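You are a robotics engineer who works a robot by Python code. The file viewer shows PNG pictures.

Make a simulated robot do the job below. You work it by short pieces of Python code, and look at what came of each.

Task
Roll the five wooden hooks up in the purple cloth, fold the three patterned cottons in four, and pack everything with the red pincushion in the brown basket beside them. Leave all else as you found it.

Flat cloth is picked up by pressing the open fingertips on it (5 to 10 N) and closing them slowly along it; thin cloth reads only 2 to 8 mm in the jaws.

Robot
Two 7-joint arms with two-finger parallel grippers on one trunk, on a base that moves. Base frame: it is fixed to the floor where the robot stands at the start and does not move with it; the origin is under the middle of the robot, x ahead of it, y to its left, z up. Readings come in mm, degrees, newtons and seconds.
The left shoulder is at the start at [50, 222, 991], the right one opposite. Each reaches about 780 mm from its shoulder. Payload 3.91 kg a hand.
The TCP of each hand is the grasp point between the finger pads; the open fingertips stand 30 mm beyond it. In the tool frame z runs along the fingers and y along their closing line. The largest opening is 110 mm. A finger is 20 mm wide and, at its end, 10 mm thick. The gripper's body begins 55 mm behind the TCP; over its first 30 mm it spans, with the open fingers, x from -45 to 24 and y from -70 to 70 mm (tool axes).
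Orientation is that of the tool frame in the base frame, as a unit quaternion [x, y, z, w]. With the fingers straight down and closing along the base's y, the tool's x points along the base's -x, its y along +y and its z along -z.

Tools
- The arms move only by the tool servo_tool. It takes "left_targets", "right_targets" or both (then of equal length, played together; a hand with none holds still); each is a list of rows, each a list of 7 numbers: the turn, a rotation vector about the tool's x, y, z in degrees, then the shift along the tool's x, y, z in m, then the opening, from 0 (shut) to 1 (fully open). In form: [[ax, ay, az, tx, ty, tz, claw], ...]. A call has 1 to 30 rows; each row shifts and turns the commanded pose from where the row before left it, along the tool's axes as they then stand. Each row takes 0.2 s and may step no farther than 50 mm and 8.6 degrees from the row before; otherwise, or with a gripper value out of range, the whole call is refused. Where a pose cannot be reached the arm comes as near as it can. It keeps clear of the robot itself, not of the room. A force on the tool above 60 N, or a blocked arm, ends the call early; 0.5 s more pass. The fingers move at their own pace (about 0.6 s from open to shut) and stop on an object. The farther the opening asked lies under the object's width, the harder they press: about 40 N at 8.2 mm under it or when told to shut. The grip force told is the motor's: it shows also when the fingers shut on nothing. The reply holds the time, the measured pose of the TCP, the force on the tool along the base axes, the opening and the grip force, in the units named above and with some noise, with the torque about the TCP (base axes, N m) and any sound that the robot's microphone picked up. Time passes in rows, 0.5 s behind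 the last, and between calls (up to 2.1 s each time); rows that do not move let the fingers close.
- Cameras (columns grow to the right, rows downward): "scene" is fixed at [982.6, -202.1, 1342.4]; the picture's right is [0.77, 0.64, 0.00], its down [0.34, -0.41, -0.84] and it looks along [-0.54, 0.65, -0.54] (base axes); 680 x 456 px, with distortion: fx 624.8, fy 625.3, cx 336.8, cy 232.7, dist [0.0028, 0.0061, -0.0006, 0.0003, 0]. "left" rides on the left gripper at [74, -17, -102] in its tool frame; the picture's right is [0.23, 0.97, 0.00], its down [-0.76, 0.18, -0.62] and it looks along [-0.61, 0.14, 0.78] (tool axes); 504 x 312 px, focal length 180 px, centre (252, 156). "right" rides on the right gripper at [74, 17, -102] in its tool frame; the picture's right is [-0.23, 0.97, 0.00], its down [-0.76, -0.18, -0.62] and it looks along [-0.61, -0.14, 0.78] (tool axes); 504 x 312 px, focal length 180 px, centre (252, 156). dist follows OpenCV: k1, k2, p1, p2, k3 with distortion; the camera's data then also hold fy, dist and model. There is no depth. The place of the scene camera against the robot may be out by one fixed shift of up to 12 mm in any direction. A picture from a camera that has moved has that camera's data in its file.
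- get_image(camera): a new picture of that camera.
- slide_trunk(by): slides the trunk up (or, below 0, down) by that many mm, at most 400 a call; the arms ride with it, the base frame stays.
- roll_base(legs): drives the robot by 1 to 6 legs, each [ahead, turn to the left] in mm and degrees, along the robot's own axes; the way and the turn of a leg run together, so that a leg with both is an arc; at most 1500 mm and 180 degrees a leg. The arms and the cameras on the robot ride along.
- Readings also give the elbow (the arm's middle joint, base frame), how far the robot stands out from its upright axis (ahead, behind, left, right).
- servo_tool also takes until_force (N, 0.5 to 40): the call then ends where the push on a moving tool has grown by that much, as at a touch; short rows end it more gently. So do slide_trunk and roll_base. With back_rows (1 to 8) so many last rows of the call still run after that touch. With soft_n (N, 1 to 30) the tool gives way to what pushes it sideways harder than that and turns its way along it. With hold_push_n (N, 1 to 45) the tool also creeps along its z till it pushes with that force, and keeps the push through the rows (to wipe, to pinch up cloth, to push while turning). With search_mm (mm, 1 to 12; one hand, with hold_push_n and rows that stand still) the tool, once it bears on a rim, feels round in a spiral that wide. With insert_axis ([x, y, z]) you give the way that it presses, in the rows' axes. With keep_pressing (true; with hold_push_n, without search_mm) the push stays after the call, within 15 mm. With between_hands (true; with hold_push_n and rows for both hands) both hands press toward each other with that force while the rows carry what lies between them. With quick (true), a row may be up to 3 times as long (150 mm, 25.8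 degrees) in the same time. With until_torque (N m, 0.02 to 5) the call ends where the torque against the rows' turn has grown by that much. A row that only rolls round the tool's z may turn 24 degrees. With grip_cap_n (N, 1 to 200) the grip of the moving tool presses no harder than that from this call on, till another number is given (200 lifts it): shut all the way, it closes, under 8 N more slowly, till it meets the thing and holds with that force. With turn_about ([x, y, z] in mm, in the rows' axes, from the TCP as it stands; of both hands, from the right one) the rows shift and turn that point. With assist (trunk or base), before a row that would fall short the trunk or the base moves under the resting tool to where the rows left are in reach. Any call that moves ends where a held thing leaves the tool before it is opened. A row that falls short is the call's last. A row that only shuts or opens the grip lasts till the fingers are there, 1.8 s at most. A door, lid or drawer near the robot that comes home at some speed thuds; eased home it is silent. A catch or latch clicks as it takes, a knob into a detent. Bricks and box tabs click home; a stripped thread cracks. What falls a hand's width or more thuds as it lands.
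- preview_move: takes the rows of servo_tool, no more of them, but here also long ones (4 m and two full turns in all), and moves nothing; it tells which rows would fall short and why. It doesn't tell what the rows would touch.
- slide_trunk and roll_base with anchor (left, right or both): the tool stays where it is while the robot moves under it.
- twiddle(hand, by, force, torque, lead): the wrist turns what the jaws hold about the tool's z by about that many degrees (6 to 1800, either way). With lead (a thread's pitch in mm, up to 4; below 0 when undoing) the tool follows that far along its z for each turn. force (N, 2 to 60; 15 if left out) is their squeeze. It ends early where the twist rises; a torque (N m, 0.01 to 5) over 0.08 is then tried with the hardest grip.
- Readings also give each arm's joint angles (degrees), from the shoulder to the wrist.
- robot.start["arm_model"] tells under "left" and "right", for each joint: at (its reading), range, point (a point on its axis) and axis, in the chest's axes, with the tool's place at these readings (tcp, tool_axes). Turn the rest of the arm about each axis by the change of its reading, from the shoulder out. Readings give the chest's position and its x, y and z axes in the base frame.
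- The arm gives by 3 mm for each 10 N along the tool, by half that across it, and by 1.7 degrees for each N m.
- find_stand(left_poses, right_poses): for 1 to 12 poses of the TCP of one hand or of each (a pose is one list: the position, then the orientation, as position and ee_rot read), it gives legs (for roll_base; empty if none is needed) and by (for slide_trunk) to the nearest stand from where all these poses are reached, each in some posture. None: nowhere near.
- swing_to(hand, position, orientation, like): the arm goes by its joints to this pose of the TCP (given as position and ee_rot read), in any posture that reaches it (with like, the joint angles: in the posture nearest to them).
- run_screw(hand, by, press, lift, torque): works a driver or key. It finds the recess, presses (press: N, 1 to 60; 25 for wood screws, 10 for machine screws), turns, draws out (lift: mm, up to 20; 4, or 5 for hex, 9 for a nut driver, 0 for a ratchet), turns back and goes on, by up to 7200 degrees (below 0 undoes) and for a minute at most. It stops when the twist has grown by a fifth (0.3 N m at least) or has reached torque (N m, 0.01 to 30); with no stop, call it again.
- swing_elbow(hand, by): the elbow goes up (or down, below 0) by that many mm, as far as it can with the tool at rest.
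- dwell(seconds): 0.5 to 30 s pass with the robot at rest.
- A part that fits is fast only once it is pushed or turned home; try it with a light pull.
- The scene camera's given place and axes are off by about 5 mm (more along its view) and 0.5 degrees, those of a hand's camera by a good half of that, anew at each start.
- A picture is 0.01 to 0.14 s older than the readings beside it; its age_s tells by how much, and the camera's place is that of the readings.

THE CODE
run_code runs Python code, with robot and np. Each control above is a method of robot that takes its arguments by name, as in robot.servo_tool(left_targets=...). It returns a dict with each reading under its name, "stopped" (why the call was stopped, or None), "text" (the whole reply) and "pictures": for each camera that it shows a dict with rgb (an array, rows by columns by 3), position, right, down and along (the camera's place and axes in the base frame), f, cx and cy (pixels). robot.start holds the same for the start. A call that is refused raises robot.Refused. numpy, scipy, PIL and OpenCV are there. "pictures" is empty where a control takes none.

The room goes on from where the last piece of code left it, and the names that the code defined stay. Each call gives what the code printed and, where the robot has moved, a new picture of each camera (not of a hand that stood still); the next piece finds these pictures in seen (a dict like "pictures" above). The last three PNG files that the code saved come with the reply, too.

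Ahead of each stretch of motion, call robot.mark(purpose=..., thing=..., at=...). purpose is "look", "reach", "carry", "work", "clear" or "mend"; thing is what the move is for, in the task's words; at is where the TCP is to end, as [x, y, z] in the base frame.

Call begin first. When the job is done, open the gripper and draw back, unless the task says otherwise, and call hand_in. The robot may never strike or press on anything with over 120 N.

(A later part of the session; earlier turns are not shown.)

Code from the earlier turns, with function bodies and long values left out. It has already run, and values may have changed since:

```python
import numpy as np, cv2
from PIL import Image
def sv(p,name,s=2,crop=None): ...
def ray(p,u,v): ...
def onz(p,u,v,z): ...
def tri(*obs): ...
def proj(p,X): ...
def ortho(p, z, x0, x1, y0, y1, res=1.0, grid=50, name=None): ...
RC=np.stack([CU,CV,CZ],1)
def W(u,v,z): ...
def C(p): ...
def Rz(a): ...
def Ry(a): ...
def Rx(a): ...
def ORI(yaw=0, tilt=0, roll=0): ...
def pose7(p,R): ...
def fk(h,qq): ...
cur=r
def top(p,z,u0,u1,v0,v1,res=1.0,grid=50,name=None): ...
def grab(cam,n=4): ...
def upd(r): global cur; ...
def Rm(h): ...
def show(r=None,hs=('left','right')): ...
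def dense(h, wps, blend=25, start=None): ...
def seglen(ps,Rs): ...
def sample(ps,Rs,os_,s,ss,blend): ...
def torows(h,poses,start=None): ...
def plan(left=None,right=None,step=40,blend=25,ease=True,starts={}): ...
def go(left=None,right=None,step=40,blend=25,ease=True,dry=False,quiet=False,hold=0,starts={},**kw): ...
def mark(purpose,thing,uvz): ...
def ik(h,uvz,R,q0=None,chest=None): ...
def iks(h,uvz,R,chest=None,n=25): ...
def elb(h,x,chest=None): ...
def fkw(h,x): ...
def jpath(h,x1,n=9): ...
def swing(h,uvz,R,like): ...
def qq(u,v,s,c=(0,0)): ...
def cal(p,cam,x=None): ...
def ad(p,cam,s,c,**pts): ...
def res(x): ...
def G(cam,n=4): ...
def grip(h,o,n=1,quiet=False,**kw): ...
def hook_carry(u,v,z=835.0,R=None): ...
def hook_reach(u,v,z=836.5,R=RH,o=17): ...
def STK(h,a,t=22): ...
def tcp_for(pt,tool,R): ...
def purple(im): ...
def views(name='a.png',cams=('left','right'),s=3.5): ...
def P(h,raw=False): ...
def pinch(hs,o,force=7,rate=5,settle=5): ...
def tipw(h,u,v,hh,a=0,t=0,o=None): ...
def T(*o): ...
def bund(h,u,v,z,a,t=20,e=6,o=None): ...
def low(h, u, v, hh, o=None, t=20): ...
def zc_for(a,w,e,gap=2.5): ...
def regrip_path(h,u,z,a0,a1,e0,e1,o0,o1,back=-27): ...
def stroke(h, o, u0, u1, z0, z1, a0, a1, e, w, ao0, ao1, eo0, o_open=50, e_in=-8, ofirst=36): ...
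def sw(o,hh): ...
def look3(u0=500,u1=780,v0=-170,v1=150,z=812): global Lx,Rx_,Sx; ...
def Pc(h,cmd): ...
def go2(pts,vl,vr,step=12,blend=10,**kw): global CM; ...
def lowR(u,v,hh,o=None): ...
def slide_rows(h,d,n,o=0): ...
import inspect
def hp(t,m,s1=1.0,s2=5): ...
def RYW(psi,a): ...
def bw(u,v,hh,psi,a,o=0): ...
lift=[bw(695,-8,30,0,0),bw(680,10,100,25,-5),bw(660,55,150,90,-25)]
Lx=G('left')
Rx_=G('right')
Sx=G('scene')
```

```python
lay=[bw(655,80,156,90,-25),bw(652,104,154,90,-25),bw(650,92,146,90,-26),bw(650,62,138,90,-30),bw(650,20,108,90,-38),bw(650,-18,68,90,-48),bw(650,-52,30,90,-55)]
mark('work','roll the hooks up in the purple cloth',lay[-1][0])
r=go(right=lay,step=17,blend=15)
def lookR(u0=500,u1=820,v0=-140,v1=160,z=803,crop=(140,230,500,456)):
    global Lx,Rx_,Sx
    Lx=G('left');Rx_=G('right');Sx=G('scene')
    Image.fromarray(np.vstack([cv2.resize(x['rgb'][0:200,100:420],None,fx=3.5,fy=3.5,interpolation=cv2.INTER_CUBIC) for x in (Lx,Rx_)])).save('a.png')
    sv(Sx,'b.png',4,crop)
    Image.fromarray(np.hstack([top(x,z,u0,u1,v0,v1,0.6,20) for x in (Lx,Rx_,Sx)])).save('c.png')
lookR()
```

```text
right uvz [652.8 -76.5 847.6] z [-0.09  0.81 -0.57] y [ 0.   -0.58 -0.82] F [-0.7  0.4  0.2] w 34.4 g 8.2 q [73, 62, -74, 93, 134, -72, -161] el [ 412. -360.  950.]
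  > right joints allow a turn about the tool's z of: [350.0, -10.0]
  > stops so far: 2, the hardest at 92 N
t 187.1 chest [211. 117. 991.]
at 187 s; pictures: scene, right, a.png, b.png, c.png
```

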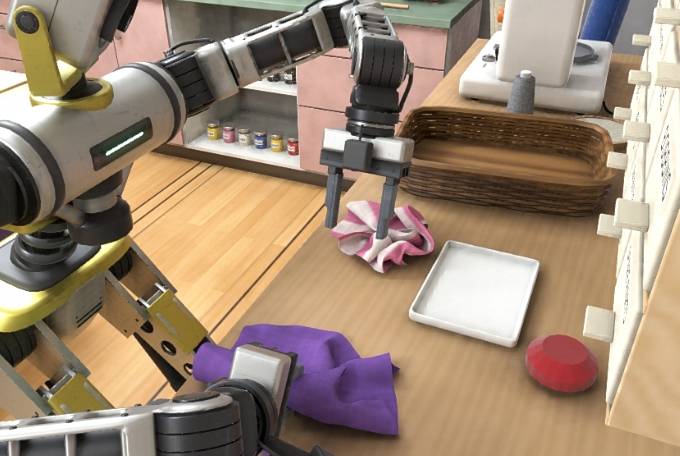

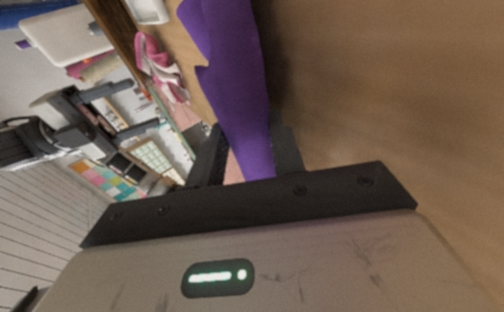

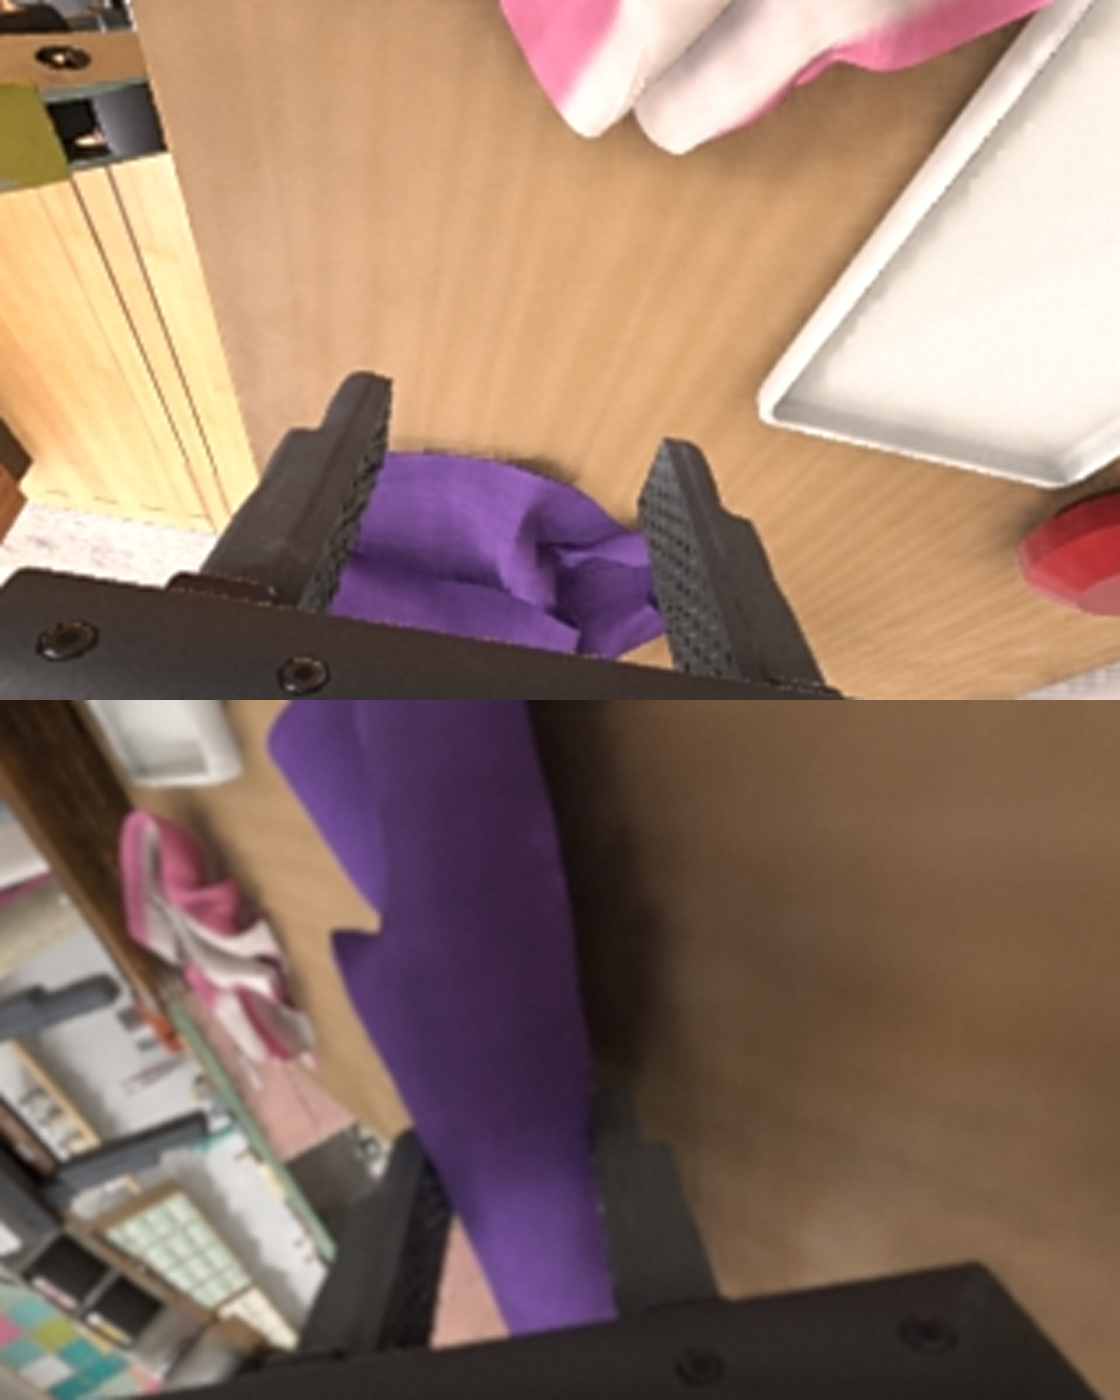

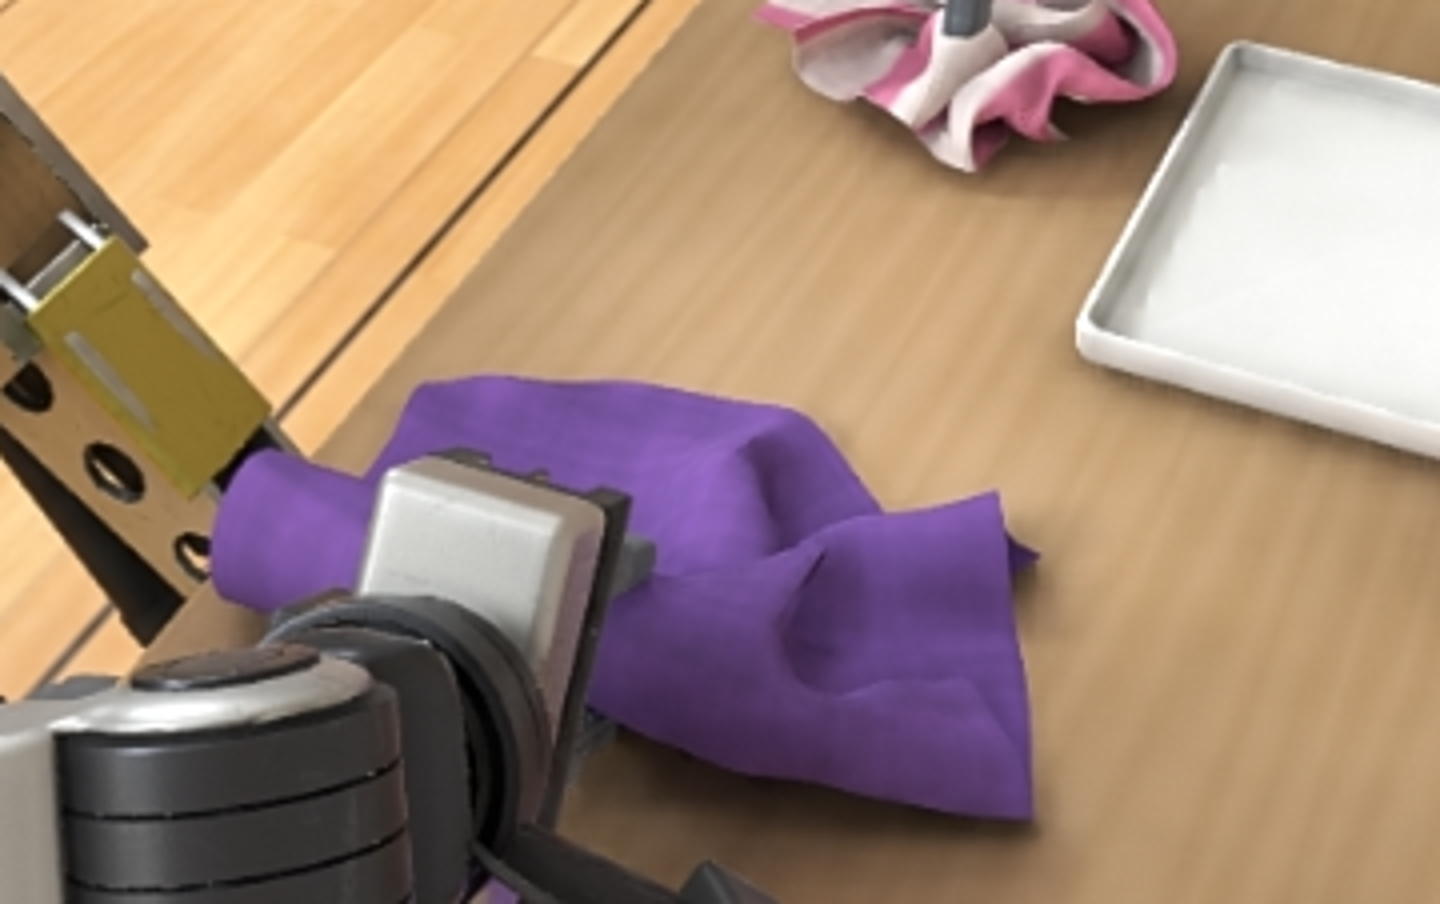

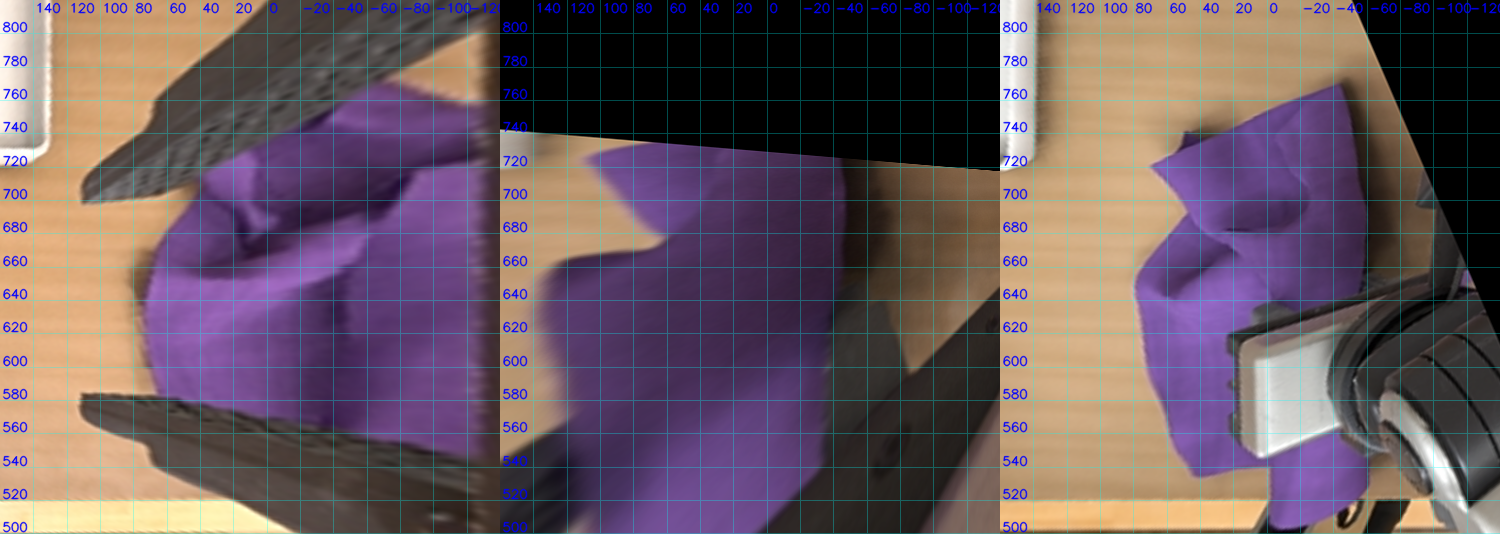

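```python
rf=[bw(650,-50,22,90,-40),bw(650,-33,16.5,90,-26),bw(650,-24,10,90,-10),bw(650,-22,7,90,0)]
mark('work','roll the hooks up in the purple cloth',rf[-1][0])
r=go(right=rf,step=22,blend=10,until_force=10)
lookR()
```

```text
right uvz [652.9 -21.7 838.4] z [-0.11 -0.   -0.99] y [ 0. -1.  0.] F [-1.4 -1.3 -0.4] w 34.4 g 8.6 q [95, 35, -90, 96, 99, -95, -119] el [ 513. -262. 1015.]
  > right joints allow a turn about the tool's z of: [310.0, -50.0]
  > stops so far: 2, the hardest at 92 N
t 190.7 chest [211. 117. 994.]
at 191 s; pictures: scene, right, a.png, b.png, c.png
```

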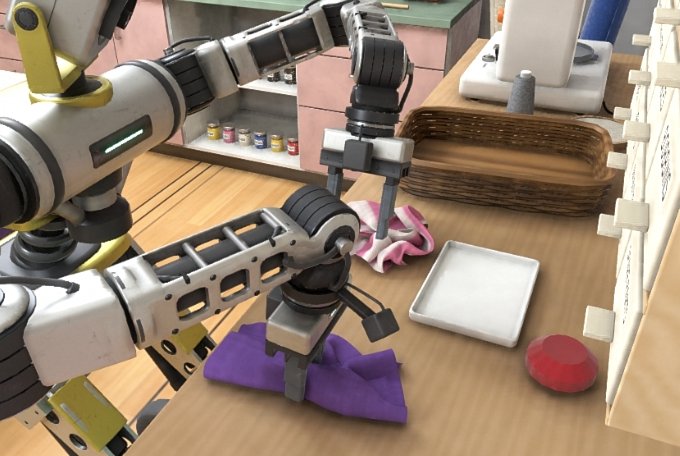

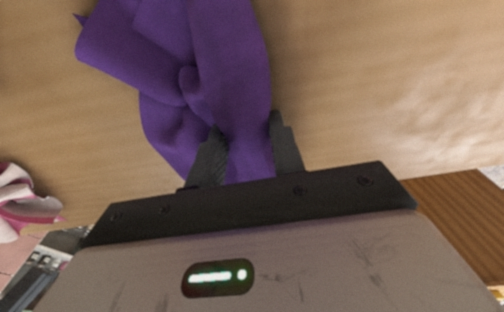

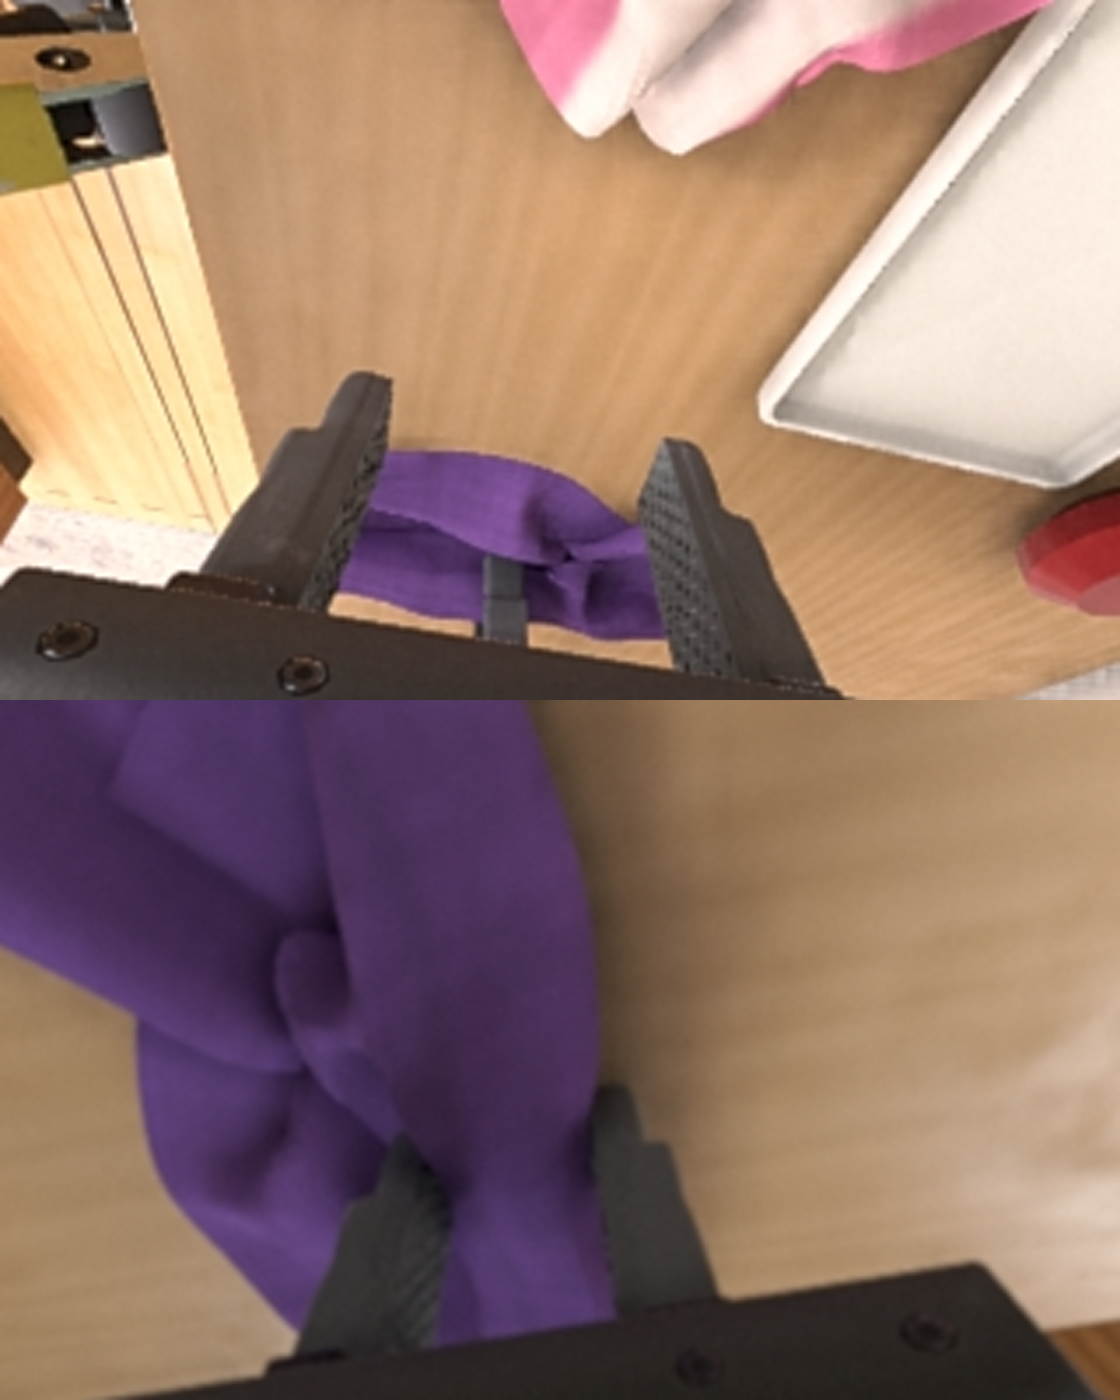

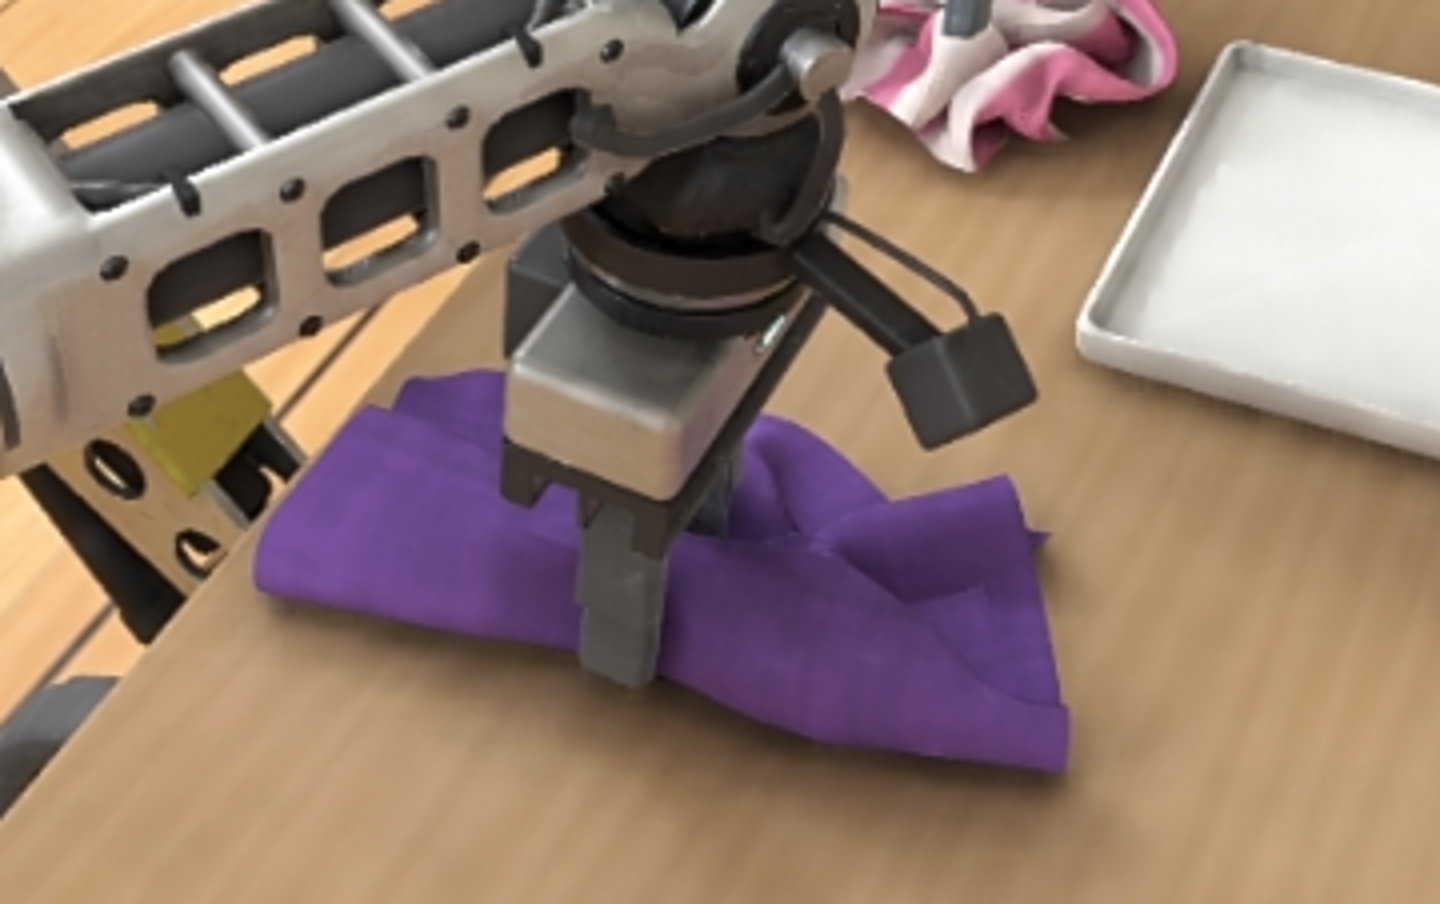

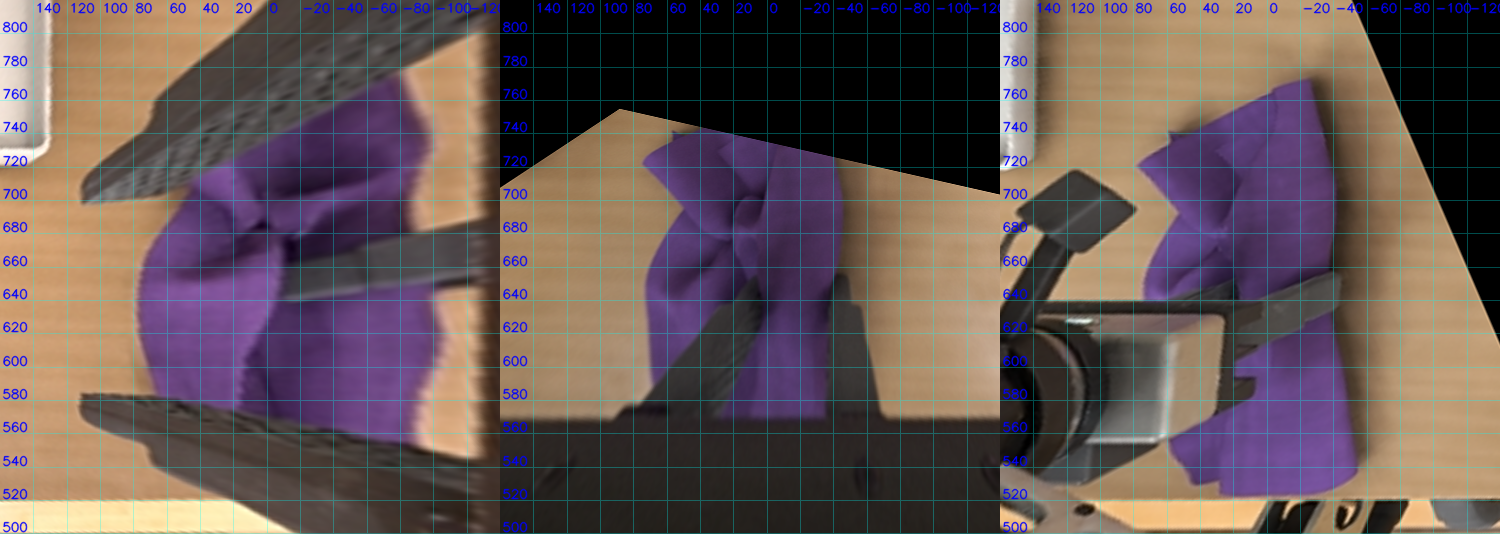

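```python
R0=STK('right',0,0)
mark('clear','the purple roll',(645,-30,885))
r=go(right=[bw(650,-22,5,90,0)],quiet=True)
r=grip('right',52,3,grip_cap_n=200,quiet=True)
print(r['right_grip_width'])
r=go(right=[bw(650,-22,40,90,0,56),bw(648,-28,52,50,0,62),tipw('right',645,-36,48,0,0,70)],step=35)
lookR(z=812)
```

```text
52.4
right uvz [645.  -36.4 878.6] z [ 0.  0. -1.] y [-1.  0. -0.] F [-1.4 -0.6  0.5] w 68.6 g 0.1 q [104, 40, -94, 102, 102, -92, -28] el [ 494. -282. 1051.]
  > right joints allow a turn about the tool's z of: [200.0, -140.0]
  > stops so far: 2, the hardest at 92 N
t 196.1 chest [211. 117. 992.]
at 196 s; pictures: scene, right, a.png, b.png, c.png
```

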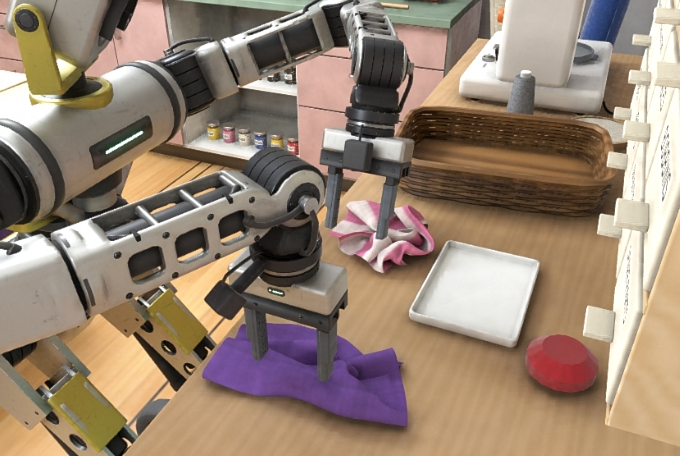

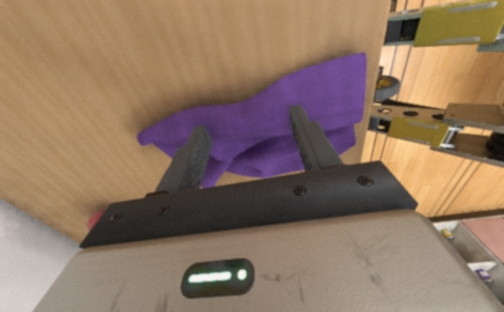

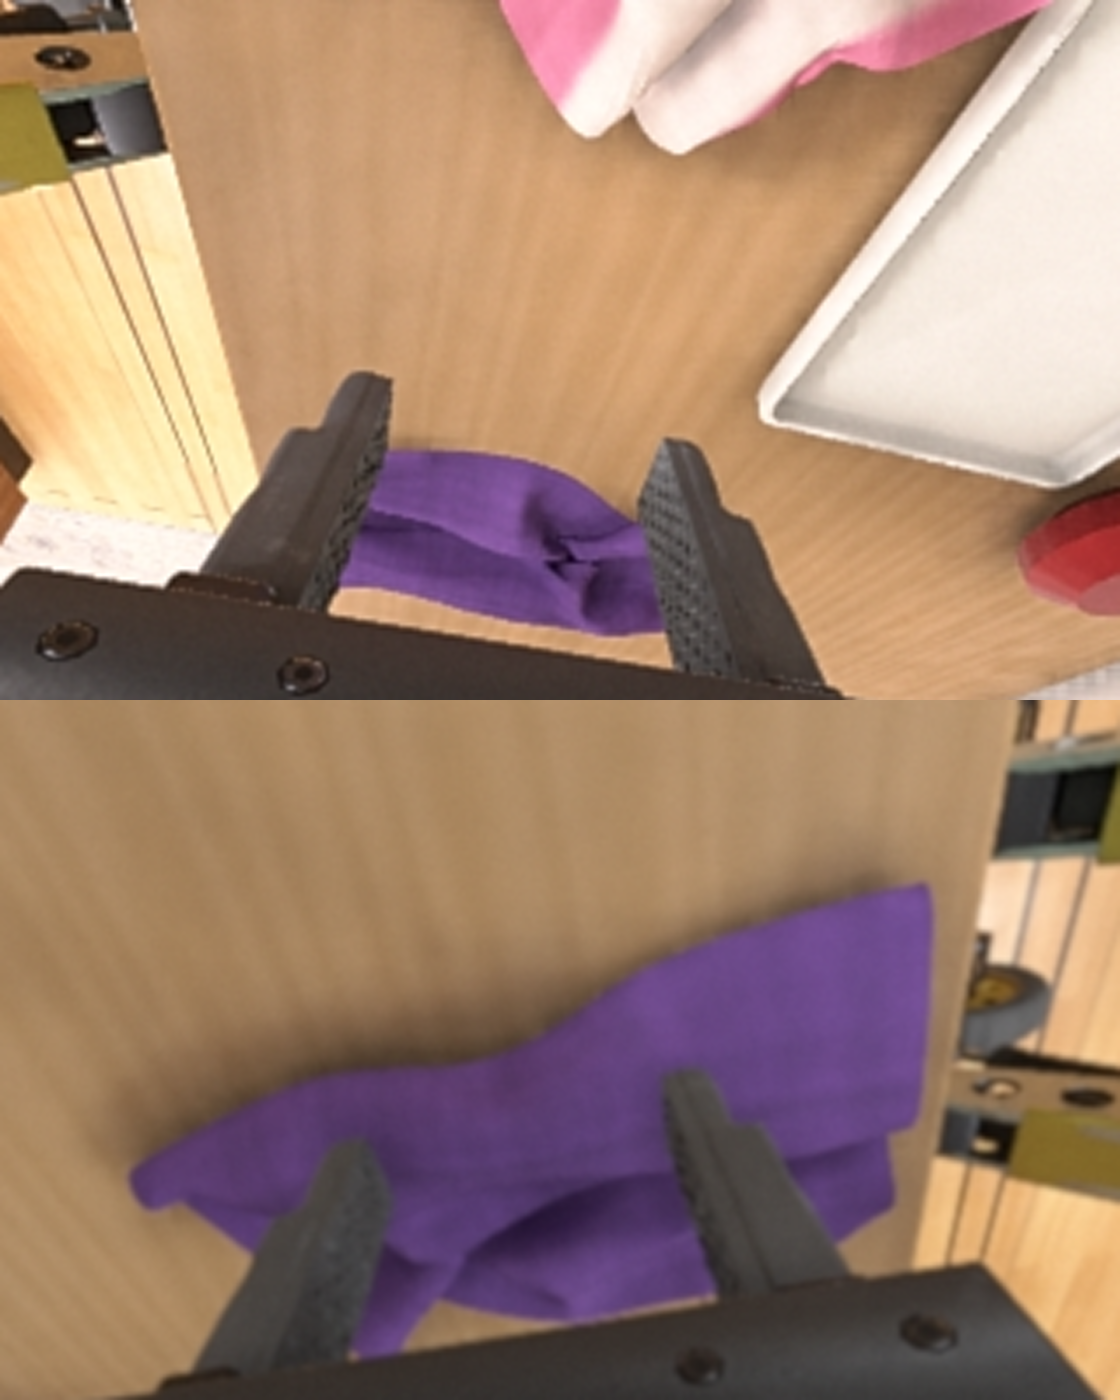

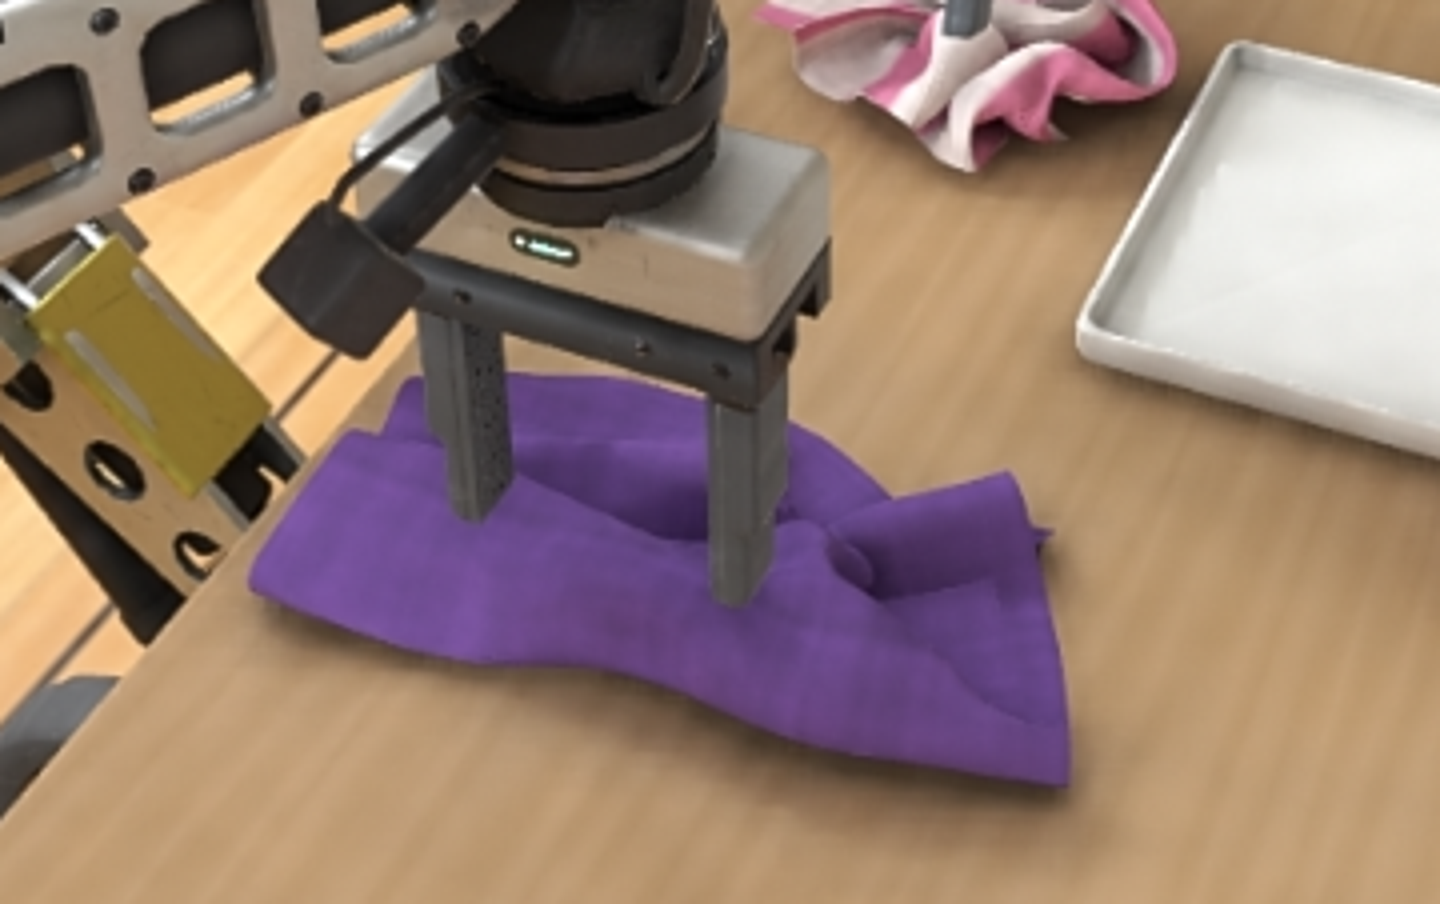

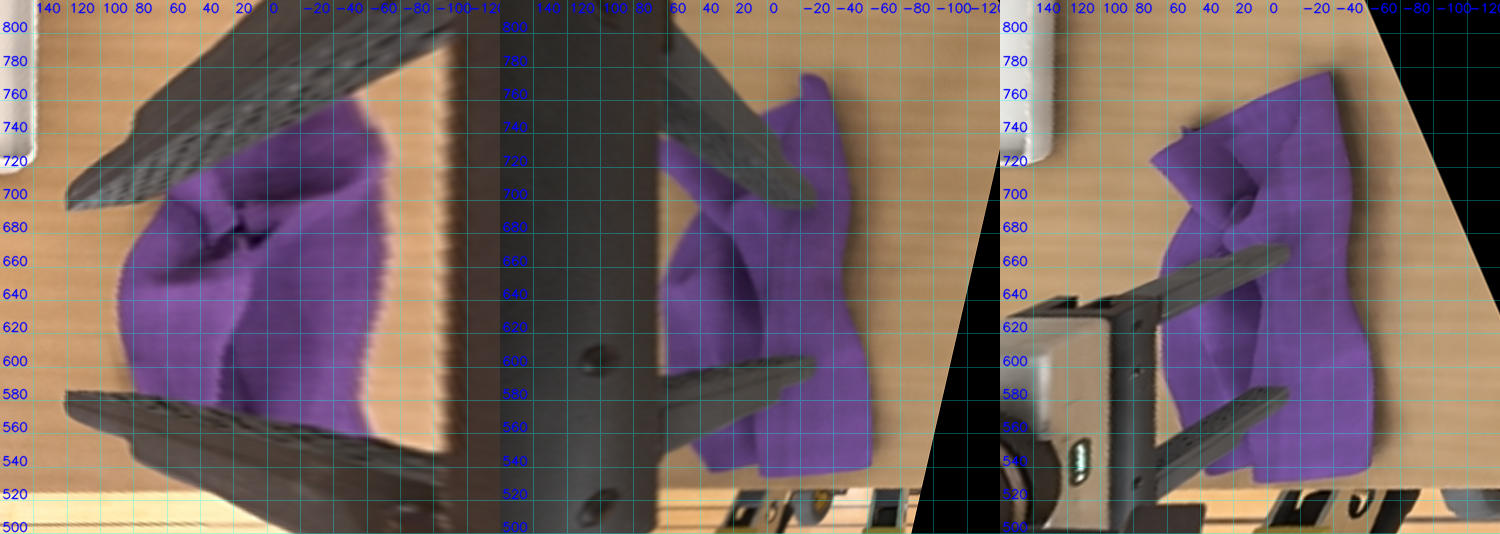

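```python
mark('work','roll the hooks up in the purple cloth',(645,24,848))
r=go(right=[tipw('right',645,-40,33,0,0,70)],quiet=True)
r=go(right=[tipw('right',645,-40,10,0,0,70)],step=4,ease=False,until_force=5)
h0=C(cur['right_position'])[2]-831
print('contact h',h0)
r=upd(robot.servo_tool(right_targets=slide_rows('right',(0,32,0),8,70),hold_push_n=3.5));show(r,('right',))
lookR(z=812)
```

```text
STOPPED: stopped in row 6 (right hand): the force on the tool changed by as much as was asked; the commanded pose now lies on the row's line, as far along as the tool got
right uvz [644.6 -39.5 843.2] z [-0.  0. -1.] y [-1.  0.  0.] F [-1.7 -2.1  1.4] w 68.6 g 0.1 q [101, 41, -96, 104, 98, -89, -28] el [ 494. -286. 1034.]
  > right joints allow a turn about the tool's z of: [200.0, -140.0]
  > stops so far: 2, the hardest at 92 N
  > stopped in row 6 (right hand): the force on the tool changed by as much as was asked; the commanded pose now lies on the row's line, as far along as the tool got
t 198.9 chest [211. 117. 992.]
contact h 12.200000000000045
right uvz [644.7  -8.5 843.2] z [ 0.  0. -1.] y [-1.   -0.01  0.  ] F [-2.5 -2.5  3.2] w 68.6 g 0.2 q [100, 36, -95, 102, 98, -89, -24] el [ 510. -264. 1035.]
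  > right joints allow a turn about the tool's z of: [200.0, -140.0]
  > stops so far: 2, the hardest at 92 N
t 201.0 chest [211. 117. 992.]
at 201 s; pictures: scene, right, a.png, b.png, c.png
```

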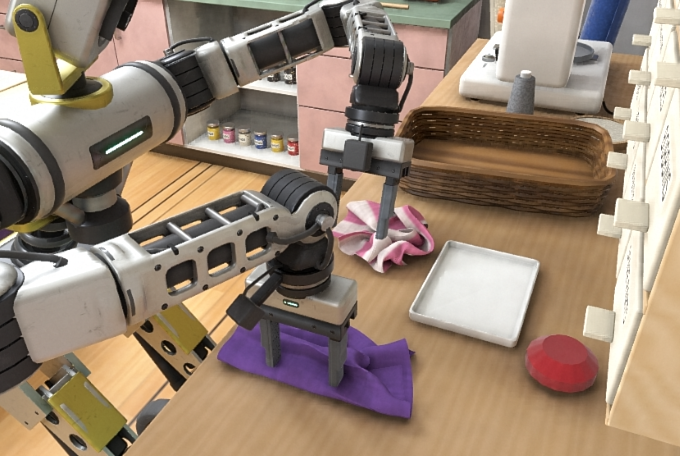

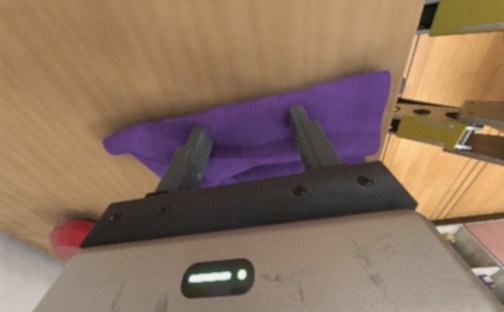

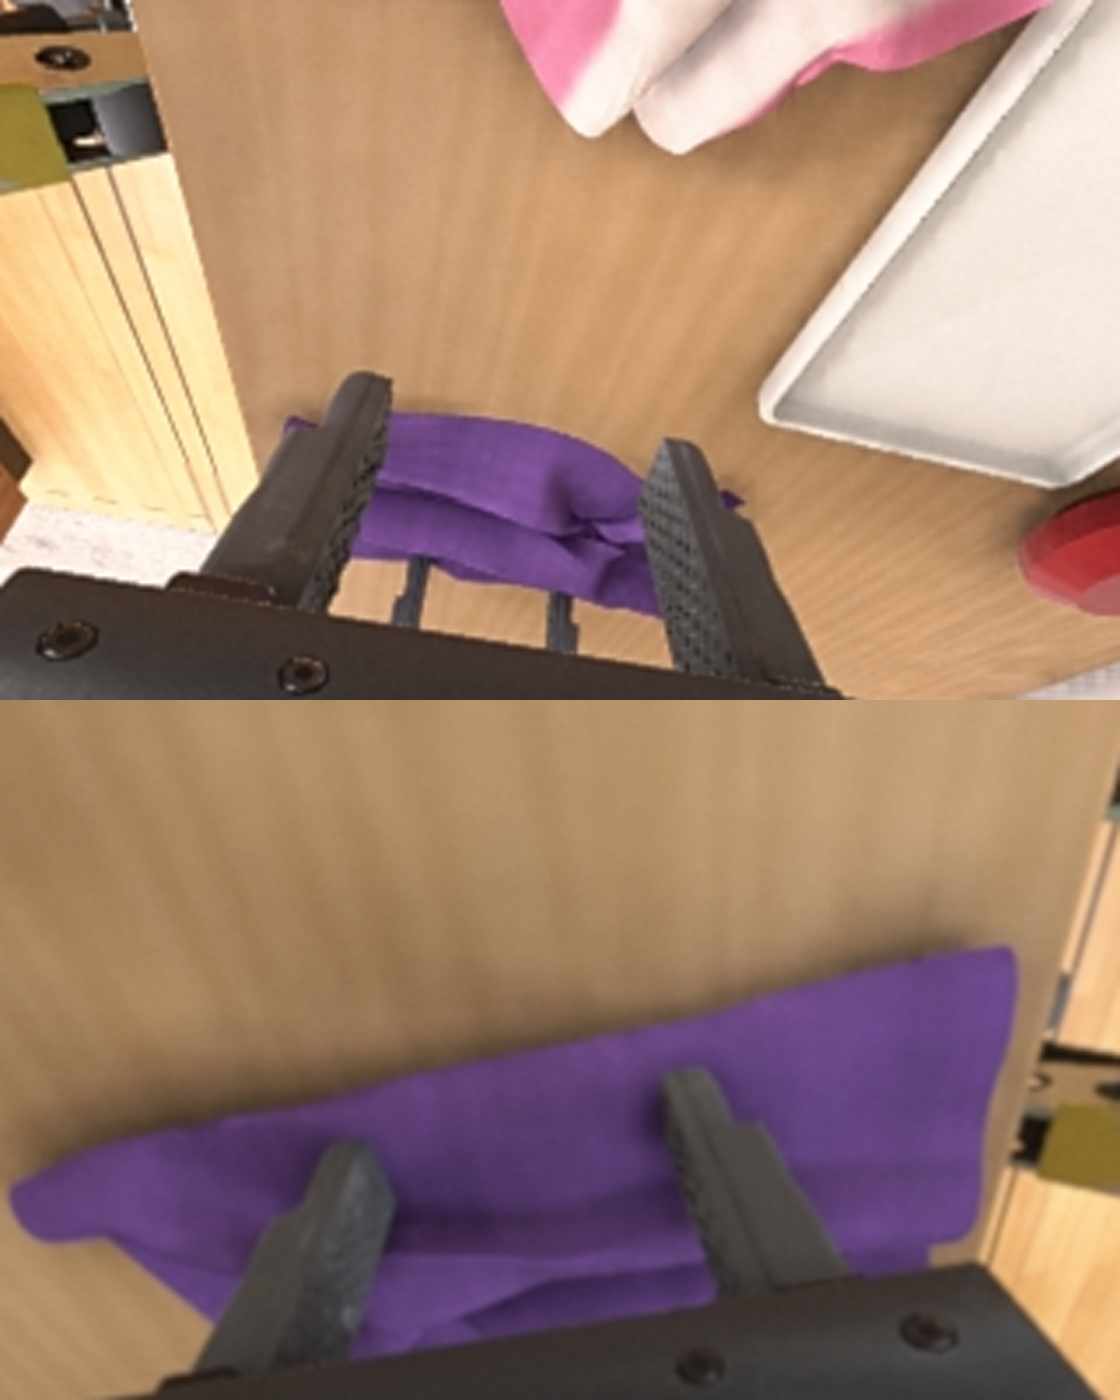

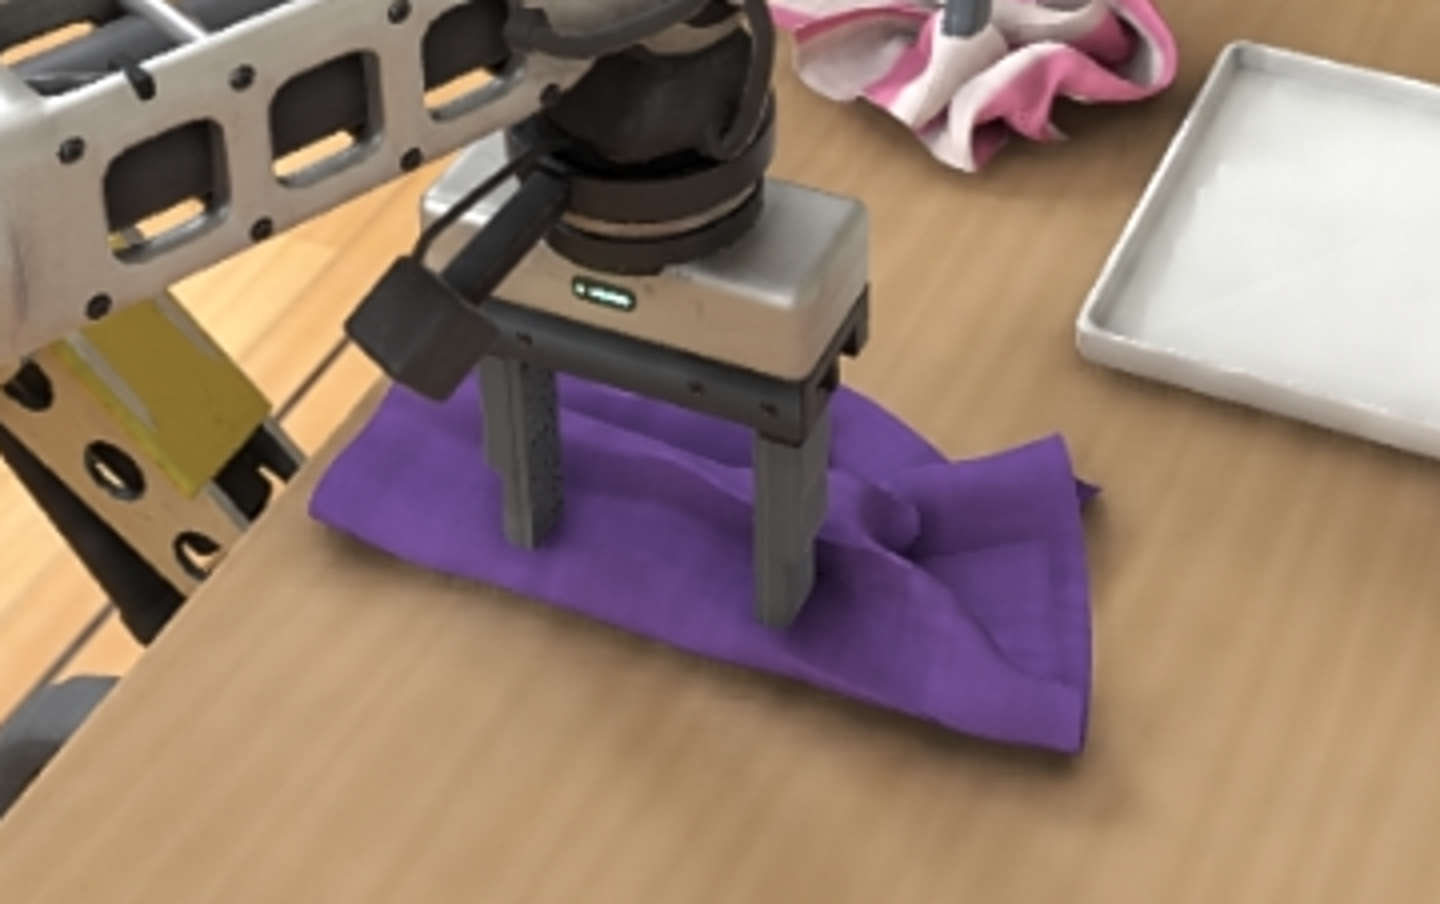

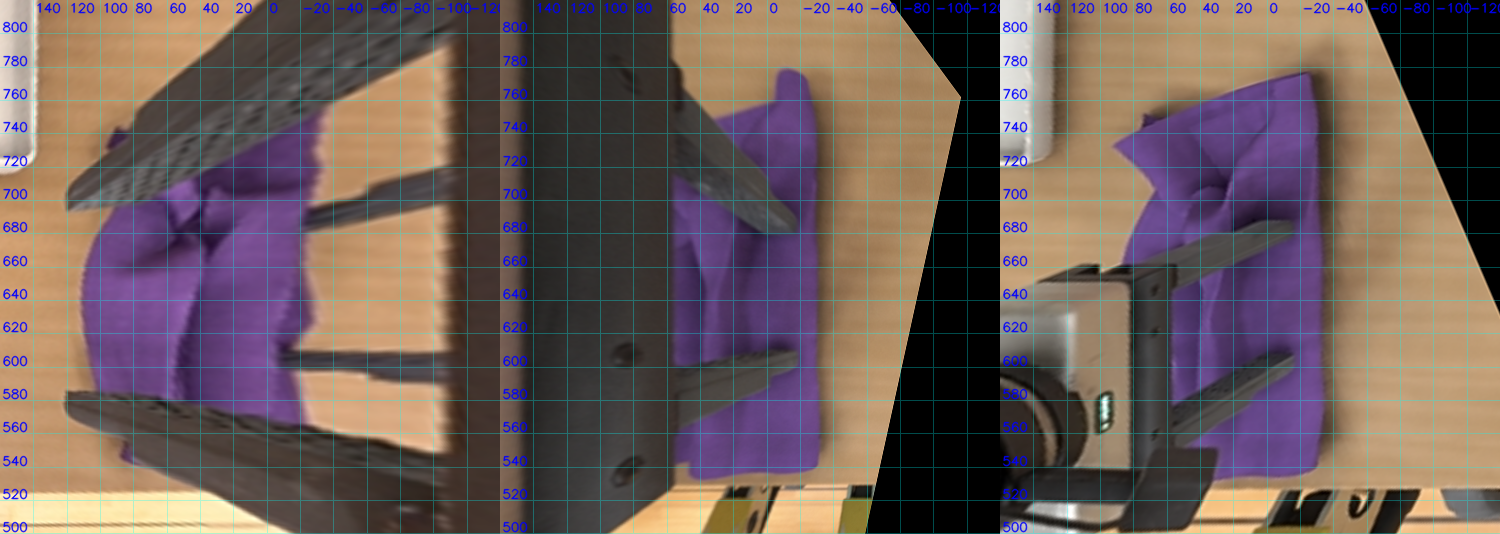

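```python
def RLa(a,t=0): return RC@Rx(-a)@RC.T@ORI(0,t)
def RRa(a,t=0): return RC@Rx(-a)@RC.T@ORI(180,t)
print(np.round(RC.T@RRa(-55,6)-RC.T@RYW(90,-55),3))
def lw(u,v,hh,a,o=None,t=0): R=RLa(a,t);return (tcp_for((u,v,801+hh),(0,0,30),R),R,o)
def rw(u,v,hh,a,o=None,t=0): R=RRa(a,t);return (tcp_for((u,v,801+hh),(0,0,30),R),R,o)
for t in (0,10):
    q=np.array(cur['left_joint angles'])
    for w in [lw(632,100,70,10,t=t),lw(632,5,45,0,t=t),lw(632,5,4,0,t=t),lw(632,20,15,25,t=t),lw(632,20,27,55,t=t),lw(632,20,70,80,t=t)]:
        q,e=ik('left',w[0],w[1],q);print('L',t,np.round(w[0]),np.round(q).astype(int),np.round(e,1))
q=np.array(cur['right_joint angles'])
for w in [rw(662,-60,60,-20),rw(662,-30,45,-55),rw(662,25,27,-55),rw(662,25,15,-25),rw(662,25,5,0),rw(662,25,10,15),rw(662,25,70,-80)]:
    q,e=ik('right',w[0],w[1],q);print('R',np.round(w[0]),np.round(q).astype(int),np.round(e,1))
```

```text
[[ 0.  0. -0.]
 [ 0.  0. -0.]
 [ 0.  0.  0.]]
L 0 [632. 105. 901.] [ 125   13 -117   93  129  -65   65] 0.0
L 0 [632.   5. 876.] [ 121  -12 -116   70  131  -74   68] 0.0
L 0 [632.   5. 835.] [ 117  -13 -119   71  129  -69   69] 0.0
L 0 [632.  33. 843.] [ 115    9 -116   92  125  -46   67] 0.0
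L 0 [632.  45. 845.] [  97   28 -106  103  125  -27   51] 0.0
L 0 [632.  50. 876.] [ 70  35 -80 104 136 -26  25] 0.0
L 10 [627. 105. 900.] [ 128   15 -116  102  117  -59   77] 0.0
L 10 [627.   5. 876.] [ 123  -10 -115   79  120  -68   79] 0.0
L 10 [627.   5. 835.] [ 120  -11 -118   81  117  -64   81] 0.0
L 10 [627.  32. 843.] [ 119    9 -118  101  108  -39   87] 0.0
L 10 [627.  44. 845.] [ 109   26 -120  111   92   -9   91] 0.0
L 10 [627.  49. 876.] [ 101   33 -120  113   82   16   95] 0.0
R [662. -70. 889.] [  93   52  -79   99  107  -87 -131] 0.0
R [662. -55. 863.] [  72   61  -70   98  130  -66 -154] 0.0
R [662.   0. 845.] [  72   55  -73  100  124  -58 -148] 0.0
R [662.  12. 843.] [  88   44  -84  101  104  -75 -124] 0.0
R [662.  25. 836.] [  97   29  -93   95   96  -90 -114] 0.0
R [662.  33. 840.] [ 100   18  -98   89   95 -100 -110] 0.0
R [662.  -5. 876.] [  48   52  -47   97  139  -60 -163] 0.0
at 201 s; pictures: none, as the robot has not moved
```

```python
mark('reach','the purple roll',lw(632,4,5,0)[0])
Rw=[tipw('right',645,-12,40,0,0,70),rw(662,-95,60,-20,60),rw(662,-108,55,-30,60)]
Lw=[((630,190,915),ORI(-82,18),66),lw(632,115,68,8,82),lw(632,4,36,0,82)]
r=go(left=Lw,right=Rw,step=42)
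assert not r['stopped']
lookR(z=812)
```

```text
left uvz [631.7   4.1 866.6] z [-0.  0. -1.] y [-0.  1.  0.] F [0.7 0.7 1.3] w 81.8 g 0.1 q [116, -10, -112, 70, 125, -76, 71] el [ 524.  266. 1114.]
right uvz [ 661.2 -122.9  880.3] z [ 0.    0.5  -0.87] y [-0.   -0.87 -0.5 ] F [-2.1 -0.2  1.2] w 59.4 g 0.1 q [90, 62, -80, 96, 116, -82, -145] el [ 415. -360.  996.]
  > left joints allow a turn about the tool's z of: [250.0, -110.0]
  > right joints allow a turn about the tool's z of: [330.0, -30.0]
  > stops so far: 2, the hardest at 92 N
t 205.0 chest [211. 117. 993.]
at 205 s; pictures: scene, right, left, a.png, b.png, c.png
```

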